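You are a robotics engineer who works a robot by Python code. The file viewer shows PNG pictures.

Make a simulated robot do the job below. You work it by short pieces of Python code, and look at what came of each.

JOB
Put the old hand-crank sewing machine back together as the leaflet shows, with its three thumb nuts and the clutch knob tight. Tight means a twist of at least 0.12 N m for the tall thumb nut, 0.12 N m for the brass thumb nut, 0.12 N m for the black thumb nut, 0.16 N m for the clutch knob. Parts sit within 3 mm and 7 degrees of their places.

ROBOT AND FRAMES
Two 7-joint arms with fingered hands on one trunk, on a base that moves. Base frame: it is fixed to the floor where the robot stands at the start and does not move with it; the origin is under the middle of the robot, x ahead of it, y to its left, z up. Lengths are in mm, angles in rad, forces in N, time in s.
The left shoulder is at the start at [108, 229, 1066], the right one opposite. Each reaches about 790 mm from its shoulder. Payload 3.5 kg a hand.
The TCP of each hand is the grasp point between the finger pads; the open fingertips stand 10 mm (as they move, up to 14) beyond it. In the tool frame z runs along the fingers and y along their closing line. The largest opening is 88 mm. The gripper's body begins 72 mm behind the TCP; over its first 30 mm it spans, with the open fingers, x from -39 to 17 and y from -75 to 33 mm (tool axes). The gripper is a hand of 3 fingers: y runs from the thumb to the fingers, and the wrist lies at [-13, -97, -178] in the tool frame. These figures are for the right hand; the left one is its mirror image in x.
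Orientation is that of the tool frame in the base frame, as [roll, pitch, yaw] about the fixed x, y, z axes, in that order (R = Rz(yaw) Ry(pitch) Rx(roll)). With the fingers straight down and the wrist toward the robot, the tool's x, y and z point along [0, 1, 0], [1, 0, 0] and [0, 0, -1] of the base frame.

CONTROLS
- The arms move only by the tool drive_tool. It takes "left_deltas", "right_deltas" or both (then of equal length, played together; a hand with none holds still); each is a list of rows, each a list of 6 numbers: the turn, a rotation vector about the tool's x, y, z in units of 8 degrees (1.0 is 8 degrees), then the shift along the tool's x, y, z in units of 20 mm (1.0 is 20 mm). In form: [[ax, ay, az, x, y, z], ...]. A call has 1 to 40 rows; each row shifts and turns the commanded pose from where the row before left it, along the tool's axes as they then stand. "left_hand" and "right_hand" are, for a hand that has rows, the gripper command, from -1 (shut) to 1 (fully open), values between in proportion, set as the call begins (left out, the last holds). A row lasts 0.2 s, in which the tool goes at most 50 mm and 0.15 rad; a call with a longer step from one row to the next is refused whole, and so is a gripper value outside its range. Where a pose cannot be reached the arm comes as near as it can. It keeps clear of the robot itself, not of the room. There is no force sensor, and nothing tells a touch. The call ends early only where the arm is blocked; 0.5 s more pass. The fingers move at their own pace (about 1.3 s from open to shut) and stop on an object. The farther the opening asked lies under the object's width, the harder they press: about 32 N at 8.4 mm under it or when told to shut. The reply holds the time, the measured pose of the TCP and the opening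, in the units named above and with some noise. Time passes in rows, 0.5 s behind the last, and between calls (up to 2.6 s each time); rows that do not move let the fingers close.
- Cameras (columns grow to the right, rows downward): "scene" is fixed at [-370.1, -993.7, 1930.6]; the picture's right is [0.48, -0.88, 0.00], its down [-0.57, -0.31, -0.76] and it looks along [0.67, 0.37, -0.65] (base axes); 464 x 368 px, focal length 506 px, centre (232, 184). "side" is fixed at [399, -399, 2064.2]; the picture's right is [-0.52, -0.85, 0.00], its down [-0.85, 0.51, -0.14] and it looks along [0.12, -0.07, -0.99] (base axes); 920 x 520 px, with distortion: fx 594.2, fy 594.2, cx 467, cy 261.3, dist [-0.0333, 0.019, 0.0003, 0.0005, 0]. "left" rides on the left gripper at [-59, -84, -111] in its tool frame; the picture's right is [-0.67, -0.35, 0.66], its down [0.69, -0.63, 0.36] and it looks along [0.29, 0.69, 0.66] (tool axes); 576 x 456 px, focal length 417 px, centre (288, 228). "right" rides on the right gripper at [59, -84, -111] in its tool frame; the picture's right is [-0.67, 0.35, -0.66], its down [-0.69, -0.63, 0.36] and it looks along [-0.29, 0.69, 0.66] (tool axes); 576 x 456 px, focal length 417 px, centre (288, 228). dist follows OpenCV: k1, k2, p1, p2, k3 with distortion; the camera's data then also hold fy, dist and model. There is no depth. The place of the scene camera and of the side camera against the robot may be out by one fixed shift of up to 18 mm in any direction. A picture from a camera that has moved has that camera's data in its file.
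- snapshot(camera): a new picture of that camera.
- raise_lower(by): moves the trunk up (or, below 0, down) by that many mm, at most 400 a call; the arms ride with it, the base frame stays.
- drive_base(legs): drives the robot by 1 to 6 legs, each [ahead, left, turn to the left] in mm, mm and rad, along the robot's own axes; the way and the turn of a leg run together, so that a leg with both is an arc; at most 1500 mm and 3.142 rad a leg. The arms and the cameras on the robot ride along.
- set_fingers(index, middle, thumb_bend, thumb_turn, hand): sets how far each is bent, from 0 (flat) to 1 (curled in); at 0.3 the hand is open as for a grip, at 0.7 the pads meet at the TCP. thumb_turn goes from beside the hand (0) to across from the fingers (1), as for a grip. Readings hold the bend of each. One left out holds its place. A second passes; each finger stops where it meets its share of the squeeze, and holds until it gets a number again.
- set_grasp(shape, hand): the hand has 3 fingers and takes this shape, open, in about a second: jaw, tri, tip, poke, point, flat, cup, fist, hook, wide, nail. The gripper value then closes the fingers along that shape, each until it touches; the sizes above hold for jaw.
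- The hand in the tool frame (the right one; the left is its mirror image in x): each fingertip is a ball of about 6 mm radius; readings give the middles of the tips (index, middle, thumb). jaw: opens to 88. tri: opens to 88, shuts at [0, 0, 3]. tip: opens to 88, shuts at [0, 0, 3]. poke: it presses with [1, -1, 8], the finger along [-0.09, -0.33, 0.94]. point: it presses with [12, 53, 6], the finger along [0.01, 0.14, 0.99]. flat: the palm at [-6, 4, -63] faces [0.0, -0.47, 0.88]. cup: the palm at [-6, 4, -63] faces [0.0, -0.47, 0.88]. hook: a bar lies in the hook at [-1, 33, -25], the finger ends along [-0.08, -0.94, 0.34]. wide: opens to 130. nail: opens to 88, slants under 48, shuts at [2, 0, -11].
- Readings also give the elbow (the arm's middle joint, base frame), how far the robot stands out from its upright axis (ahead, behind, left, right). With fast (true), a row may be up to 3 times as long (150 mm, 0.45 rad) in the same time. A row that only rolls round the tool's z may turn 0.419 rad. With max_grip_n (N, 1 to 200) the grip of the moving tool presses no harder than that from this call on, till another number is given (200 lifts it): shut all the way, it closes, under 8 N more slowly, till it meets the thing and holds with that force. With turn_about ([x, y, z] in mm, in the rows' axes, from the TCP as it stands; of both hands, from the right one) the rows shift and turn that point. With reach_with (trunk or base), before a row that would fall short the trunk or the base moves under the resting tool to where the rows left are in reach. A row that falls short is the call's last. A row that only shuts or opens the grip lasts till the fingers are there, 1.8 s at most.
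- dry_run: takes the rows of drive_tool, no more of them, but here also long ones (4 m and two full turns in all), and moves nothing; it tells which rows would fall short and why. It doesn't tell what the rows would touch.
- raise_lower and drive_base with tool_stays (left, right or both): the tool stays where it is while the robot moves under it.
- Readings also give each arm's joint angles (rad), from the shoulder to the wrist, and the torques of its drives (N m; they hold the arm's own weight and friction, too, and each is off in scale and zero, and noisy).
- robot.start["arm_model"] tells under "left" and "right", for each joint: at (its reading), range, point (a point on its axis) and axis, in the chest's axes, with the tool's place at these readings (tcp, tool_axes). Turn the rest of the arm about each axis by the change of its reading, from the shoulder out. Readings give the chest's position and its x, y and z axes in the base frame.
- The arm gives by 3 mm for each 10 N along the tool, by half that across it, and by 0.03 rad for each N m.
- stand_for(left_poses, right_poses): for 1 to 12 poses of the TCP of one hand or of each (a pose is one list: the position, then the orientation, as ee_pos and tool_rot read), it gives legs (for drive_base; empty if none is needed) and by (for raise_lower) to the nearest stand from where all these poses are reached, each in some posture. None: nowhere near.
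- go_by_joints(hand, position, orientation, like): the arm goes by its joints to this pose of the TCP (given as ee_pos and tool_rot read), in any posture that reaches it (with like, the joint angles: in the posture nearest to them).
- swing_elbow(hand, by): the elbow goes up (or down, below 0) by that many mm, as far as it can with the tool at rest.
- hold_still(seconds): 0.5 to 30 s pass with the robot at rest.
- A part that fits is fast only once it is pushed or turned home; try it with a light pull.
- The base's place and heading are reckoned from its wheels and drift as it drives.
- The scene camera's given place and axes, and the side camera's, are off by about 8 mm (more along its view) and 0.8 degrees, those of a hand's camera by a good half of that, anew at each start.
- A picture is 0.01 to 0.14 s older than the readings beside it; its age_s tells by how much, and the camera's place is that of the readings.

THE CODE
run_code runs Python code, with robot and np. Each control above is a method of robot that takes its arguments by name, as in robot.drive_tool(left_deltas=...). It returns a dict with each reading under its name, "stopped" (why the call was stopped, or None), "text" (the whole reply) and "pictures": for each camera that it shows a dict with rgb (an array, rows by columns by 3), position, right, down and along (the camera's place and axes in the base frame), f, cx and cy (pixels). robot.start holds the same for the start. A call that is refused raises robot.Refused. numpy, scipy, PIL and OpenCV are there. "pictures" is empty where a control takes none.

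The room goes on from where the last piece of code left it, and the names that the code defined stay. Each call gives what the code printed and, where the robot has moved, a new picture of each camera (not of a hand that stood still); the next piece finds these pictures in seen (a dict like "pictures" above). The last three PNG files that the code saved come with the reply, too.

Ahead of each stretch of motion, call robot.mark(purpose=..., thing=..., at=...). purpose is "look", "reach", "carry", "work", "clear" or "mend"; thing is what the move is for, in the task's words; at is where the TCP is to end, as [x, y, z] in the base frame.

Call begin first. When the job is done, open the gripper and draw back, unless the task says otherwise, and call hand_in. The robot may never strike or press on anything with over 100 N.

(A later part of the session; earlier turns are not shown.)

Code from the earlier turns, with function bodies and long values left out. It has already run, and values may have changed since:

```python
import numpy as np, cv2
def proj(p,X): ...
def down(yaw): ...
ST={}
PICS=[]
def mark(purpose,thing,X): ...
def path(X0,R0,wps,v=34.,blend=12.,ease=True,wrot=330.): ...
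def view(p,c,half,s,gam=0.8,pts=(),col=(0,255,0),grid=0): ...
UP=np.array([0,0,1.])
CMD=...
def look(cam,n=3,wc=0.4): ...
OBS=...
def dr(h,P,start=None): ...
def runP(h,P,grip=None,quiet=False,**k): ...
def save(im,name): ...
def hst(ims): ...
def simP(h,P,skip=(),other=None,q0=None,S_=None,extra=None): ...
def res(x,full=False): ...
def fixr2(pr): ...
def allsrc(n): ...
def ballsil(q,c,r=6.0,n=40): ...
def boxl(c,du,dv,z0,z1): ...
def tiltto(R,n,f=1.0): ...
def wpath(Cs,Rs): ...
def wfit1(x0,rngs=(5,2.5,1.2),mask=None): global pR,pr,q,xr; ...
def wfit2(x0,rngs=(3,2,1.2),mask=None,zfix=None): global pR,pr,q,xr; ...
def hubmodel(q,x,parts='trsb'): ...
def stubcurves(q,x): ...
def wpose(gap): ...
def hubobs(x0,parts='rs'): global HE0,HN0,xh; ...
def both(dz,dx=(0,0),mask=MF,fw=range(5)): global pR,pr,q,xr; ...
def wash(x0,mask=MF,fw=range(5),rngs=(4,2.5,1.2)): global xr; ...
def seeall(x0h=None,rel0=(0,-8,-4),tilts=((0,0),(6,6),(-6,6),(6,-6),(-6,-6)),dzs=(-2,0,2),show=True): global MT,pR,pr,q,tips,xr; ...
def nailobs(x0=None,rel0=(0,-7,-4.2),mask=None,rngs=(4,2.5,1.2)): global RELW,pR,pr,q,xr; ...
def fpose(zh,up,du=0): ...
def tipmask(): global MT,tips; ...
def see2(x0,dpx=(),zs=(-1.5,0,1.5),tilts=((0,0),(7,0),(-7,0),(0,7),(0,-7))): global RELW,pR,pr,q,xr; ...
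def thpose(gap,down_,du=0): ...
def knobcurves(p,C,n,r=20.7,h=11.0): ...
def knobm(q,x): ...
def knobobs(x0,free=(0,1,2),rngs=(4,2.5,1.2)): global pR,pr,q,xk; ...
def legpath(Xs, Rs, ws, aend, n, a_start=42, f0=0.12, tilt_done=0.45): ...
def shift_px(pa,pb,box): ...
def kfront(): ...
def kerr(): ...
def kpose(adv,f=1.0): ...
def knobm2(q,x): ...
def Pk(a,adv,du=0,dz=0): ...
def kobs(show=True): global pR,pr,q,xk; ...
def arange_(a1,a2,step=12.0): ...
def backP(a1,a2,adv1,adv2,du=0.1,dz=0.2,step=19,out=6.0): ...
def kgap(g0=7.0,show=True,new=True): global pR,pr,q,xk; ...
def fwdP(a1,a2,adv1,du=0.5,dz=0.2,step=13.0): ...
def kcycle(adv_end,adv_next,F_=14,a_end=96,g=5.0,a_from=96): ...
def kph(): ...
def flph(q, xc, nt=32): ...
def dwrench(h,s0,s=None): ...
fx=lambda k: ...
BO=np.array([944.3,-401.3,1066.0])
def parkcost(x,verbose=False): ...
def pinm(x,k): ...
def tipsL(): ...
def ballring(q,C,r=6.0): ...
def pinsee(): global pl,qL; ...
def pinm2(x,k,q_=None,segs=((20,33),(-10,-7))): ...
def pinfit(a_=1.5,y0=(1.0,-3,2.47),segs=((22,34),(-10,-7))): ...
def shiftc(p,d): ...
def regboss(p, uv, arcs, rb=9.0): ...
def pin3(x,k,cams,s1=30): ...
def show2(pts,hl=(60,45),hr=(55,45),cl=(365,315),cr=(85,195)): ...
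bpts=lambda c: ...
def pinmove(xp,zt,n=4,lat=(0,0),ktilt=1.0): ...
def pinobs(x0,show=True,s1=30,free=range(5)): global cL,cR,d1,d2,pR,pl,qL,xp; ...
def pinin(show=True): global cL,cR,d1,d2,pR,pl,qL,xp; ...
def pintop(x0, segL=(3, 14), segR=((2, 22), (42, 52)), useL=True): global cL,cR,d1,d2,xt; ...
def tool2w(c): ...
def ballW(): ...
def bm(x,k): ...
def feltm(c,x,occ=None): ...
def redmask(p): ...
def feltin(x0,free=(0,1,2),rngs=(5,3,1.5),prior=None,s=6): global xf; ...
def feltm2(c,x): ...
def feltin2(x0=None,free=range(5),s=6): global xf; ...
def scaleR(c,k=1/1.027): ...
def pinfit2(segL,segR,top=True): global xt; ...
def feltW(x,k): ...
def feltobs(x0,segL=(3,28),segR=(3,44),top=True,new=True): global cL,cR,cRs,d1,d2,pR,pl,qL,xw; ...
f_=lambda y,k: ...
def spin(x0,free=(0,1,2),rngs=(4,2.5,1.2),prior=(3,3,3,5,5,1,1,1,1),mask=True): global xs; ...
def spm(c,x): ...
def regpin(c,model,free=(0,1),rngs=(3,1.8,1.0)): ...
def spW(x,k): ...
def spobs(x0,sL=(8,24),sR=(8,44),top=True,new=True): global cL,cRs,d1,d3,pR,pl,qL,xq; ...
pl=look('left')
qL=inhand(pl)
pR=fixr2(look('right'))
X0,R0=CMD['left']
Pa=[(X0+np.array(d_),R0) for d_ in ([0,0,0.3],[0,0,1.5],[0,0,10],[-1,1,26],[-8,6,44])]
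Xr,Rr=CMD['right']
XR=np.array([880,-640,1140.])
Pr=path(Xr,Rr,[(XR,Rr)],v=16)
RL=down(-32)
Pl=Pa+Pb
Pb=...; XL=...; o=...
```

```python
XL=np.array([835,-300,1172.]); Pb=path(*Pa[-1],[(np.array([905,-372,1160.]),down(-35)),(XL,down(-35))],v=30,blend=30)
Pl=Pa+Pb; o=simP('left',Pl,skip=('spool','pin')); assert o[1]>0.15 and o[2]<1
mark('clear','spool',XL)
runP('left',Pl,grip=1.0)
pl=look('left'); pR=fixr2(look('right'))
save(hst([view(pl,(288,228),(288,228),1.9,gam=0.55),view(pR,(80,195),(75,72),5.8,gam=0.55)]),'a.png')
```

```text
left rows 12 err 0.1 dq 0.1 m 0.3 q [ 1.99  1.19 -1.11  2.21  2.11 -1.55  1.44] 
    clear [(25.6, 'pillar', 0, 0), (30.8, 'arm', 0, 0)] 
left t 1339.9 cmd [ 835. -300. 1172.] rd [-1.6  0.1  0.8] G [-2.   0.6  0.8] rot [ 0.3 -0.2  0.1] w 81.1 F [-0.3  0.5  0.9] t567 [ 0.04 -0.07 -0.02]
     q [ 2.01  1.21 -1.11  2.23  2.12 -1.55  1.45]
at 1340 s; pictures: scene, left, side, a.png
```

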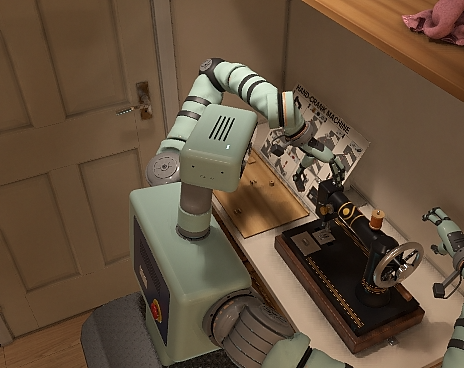

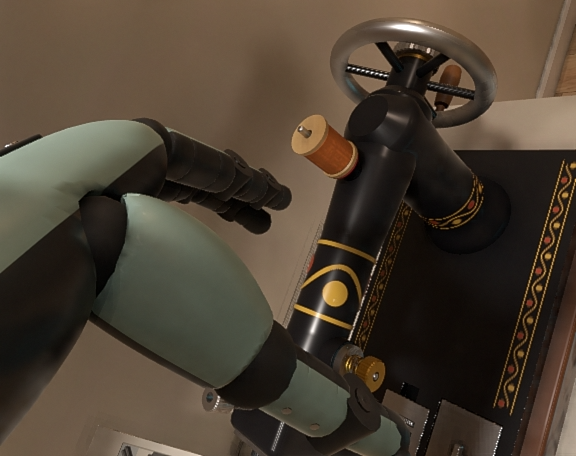

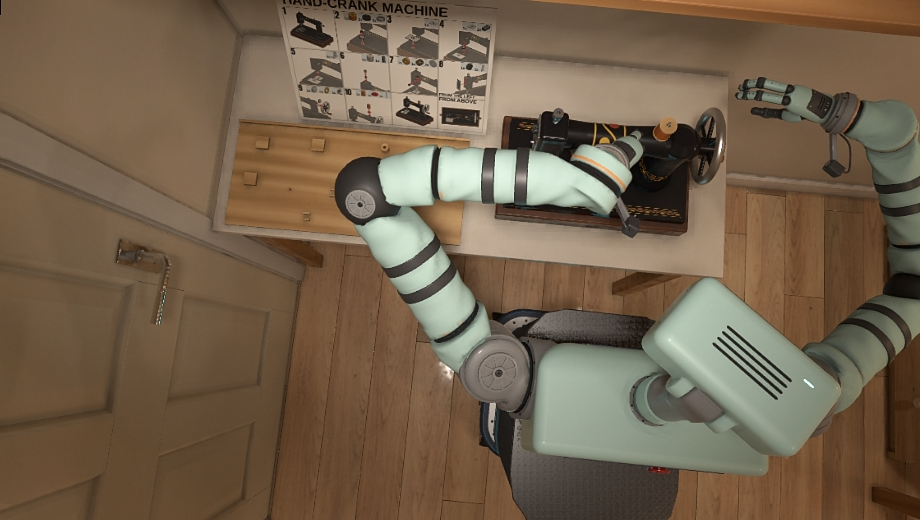

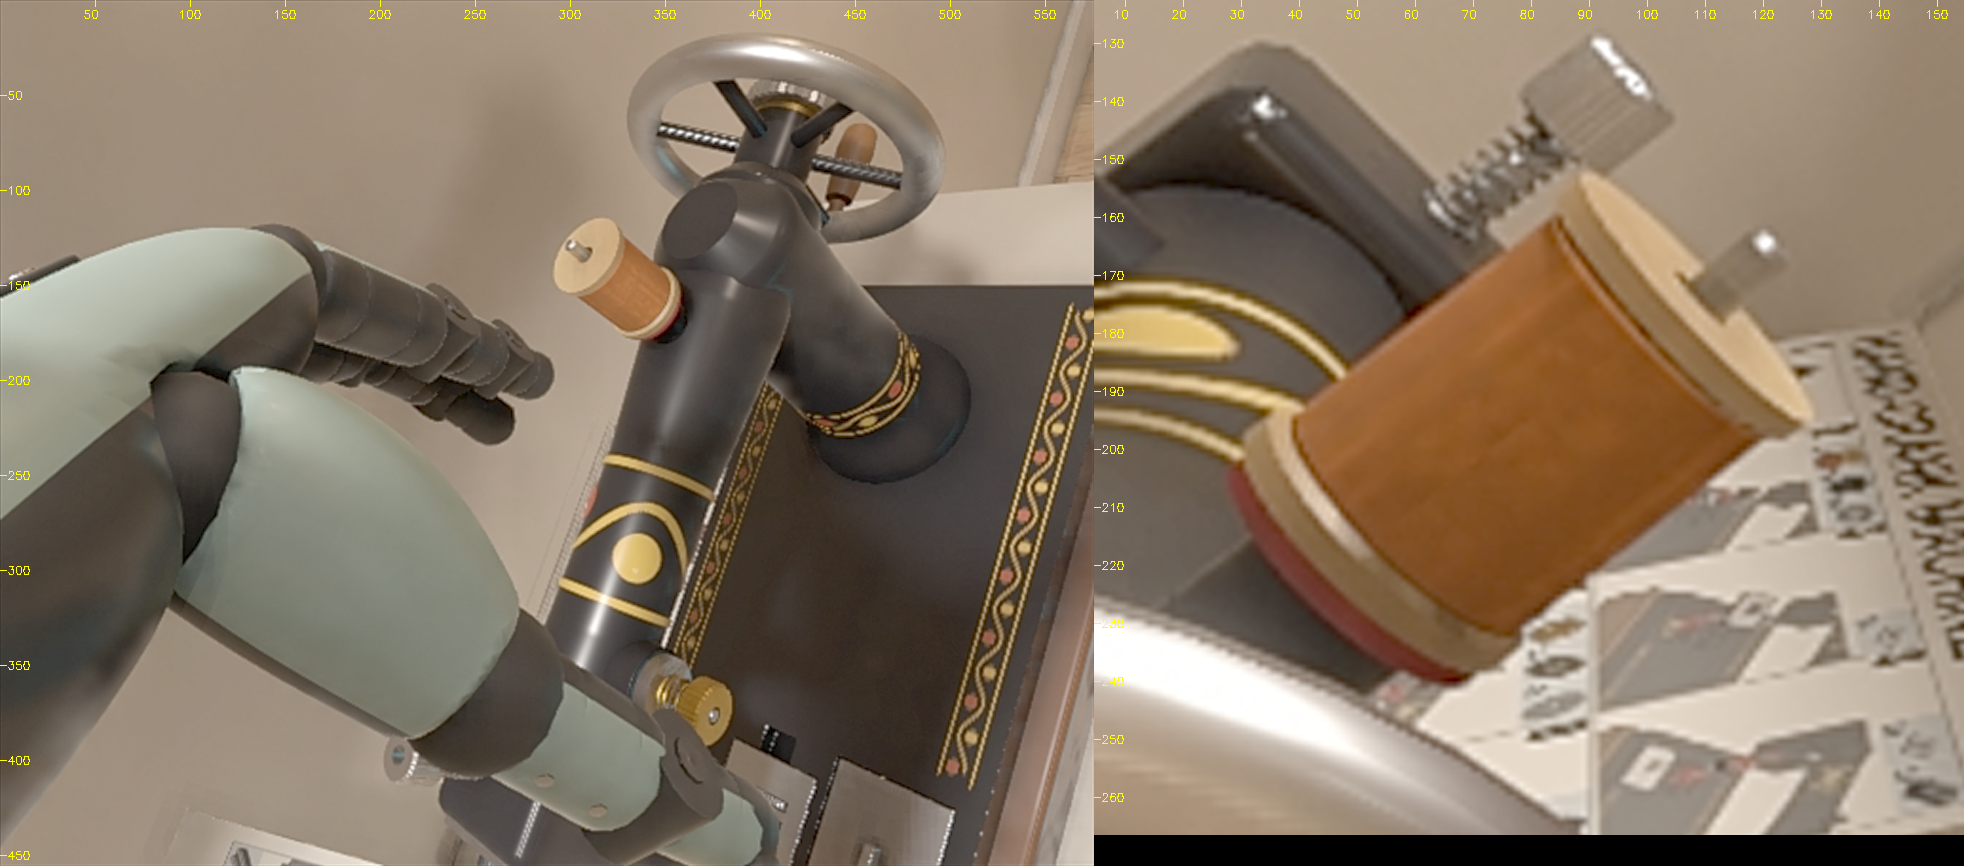

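```python
Xr,Rr=CMD['right']; XR=np.array([895,-640,1150.])
Pr=path(Xr,Rr,[(XR,Rr)],v=22); o2=simP('right',Pr,skip=('spool',)); assert o2[1]>0.15 and o2[2]<1
mark('clear','clutch knob',XR)
runP('right',Pr,grip=1.0)
pl=look('left'); ps=look('side'); pc=look('scene'); pR=fixr2(look('right'))
p1311=[p for p in PICS if p['cam']=='left' and abs(p['st']['clock']-1310.3)<0.2][0]
save(hst([view(pl,(412,62),(40,32),11,gam=0.5),view(p1311,(452,92),(55,44),8,gam=0.5)]),'a.png')
s0=robot.start['pictures']
from PIL import Image
Image.fromarray(np.vstack([np.hstack([s0['side']['rgb'],ps['rgb']]),np.hstack([cv2.resize(s0['scene']['rgb'],(920,730),interpolation=cv2.INTER_CUBIC),cv2.resize(pc['rgb'],(920,730),interpolation=cv2.INTER_CUBIC)])])).save('b.png')
print(ST['left_width'],ST['right_width'])
```

```text
right rows 9 err 0.1 dq 0.08 m 0.74 q [ 0.46  1.37  0.03  1.77 -0.83  1.22  1.65] 
    clear [] 
right t 1343.0 cmd [ 895. -640. 1150.] rd [ 0.   0.2 -1.4] G [ 1.1  0.7 -0.6] rot [ 0.2 -0.2  0. ] w 82.9 tq [7.35, 10.58, 5.82, 0.97, 0.48, -0.05, 0.06]
     q [ 0.44  1.37  0.05  1.79 -0.83  1.21  1.66]
81.1 82.9
at 1344 s; pictures: scene, right, side, a.png, b.png
```

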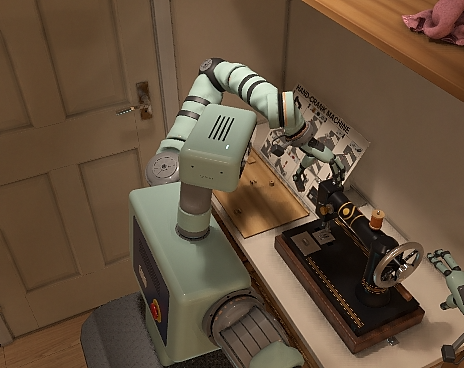

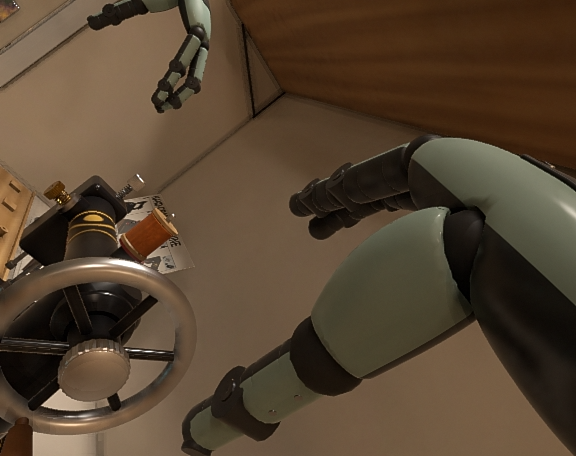

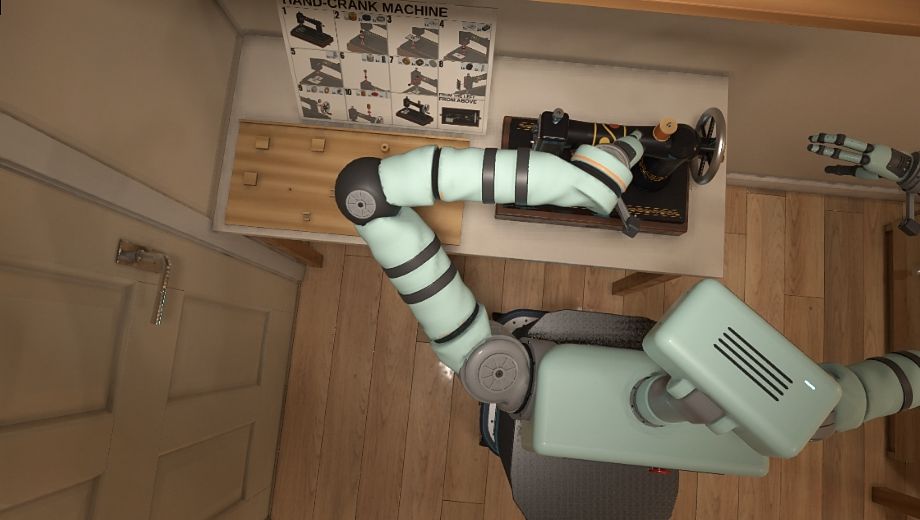

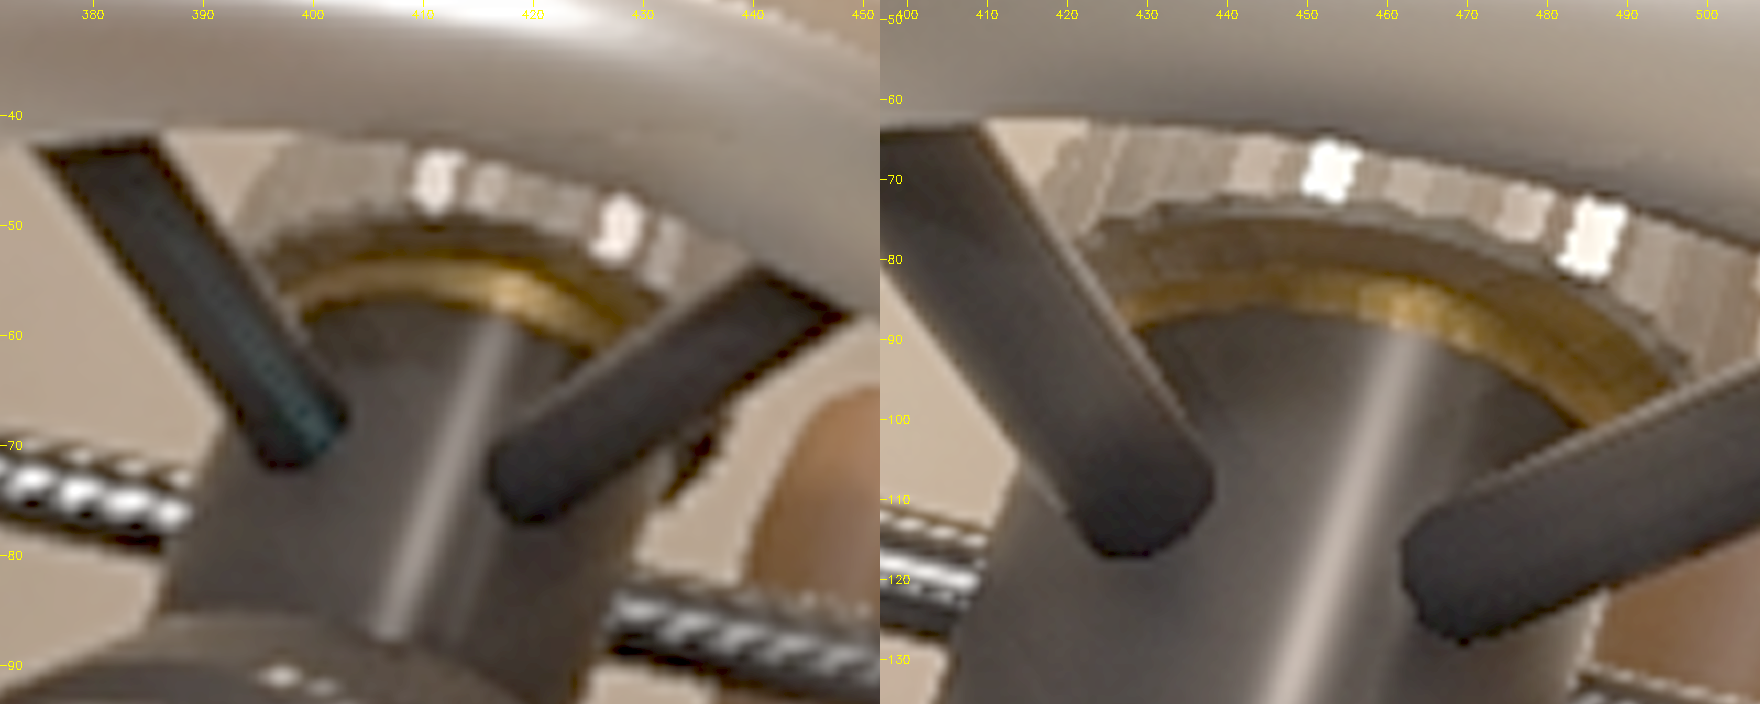

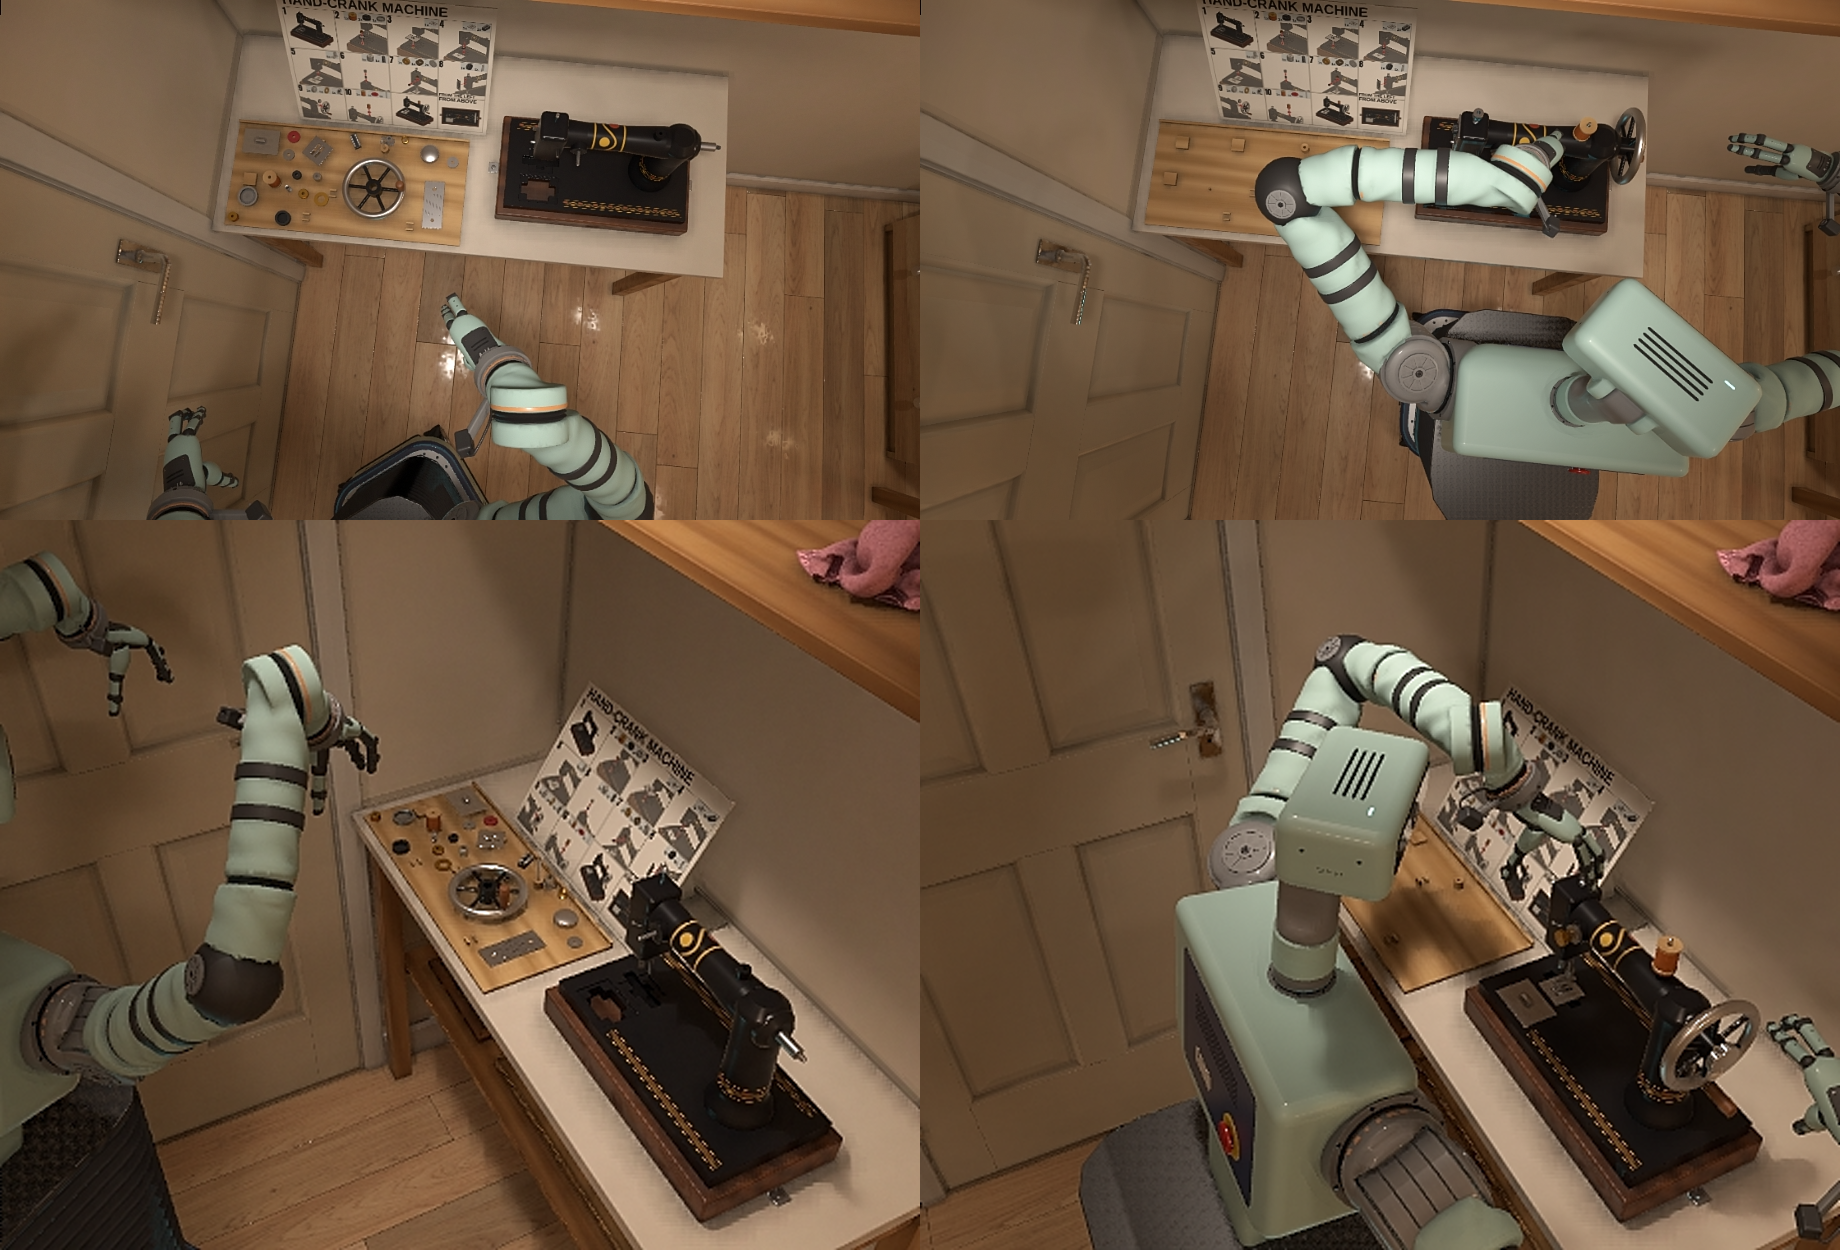

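```python
from PIL import Image
for c in ["scene","side"]:
    r = robot.snapshot(camera=c)
    p = r["pictures"][c]
    im = Image.fromarray(np.asarray(p["rgb"]).astype(np.uint8))
    im = im.resize((im.width*2, im.height*2), Image.LANCZOS)
    im.save(f"final_{c}.png")
print(r["text"][:1500])
```

```text
taken
at 1346 s; pictures: final_scene.png, final_side.png
```

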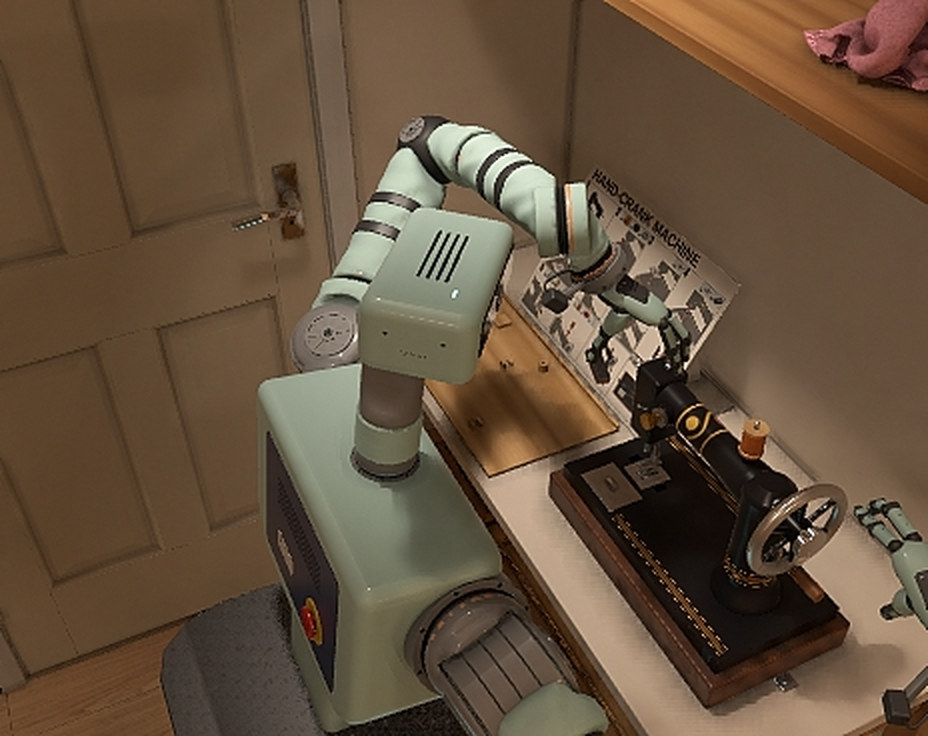

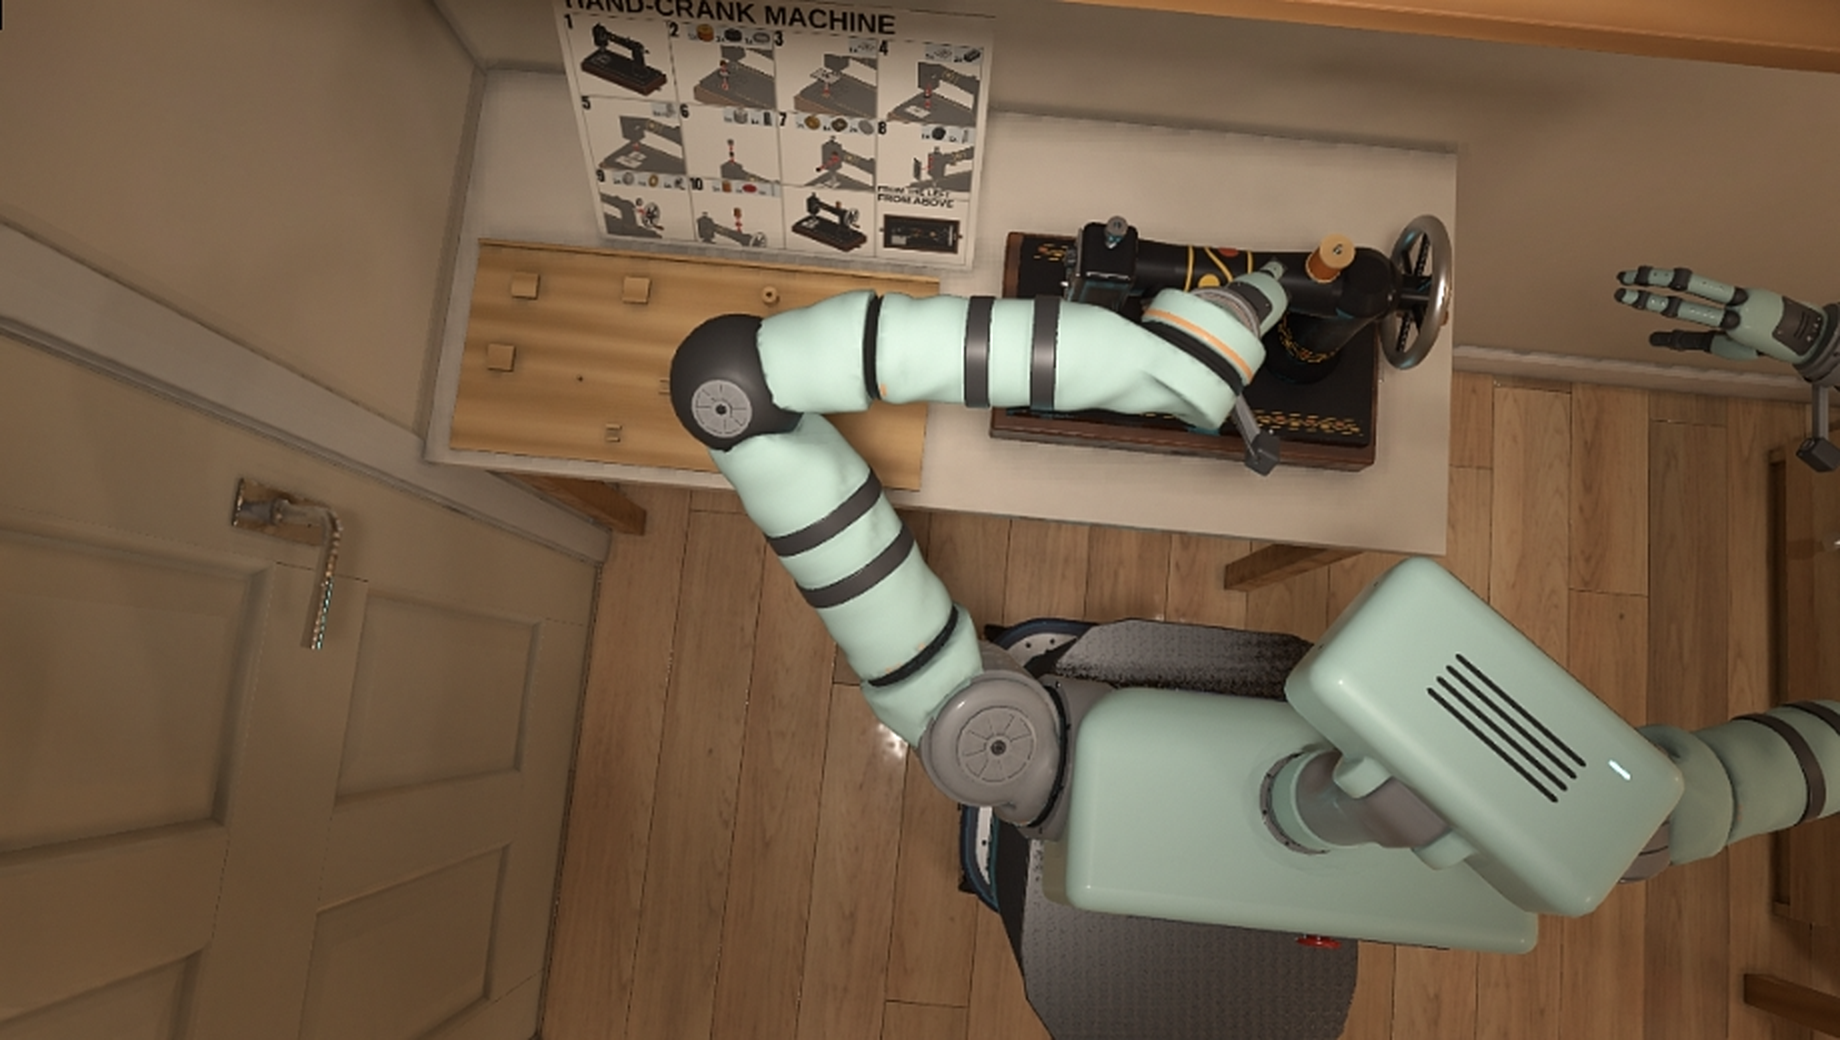

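Request:
hand_in()

```text
Handed in.
```

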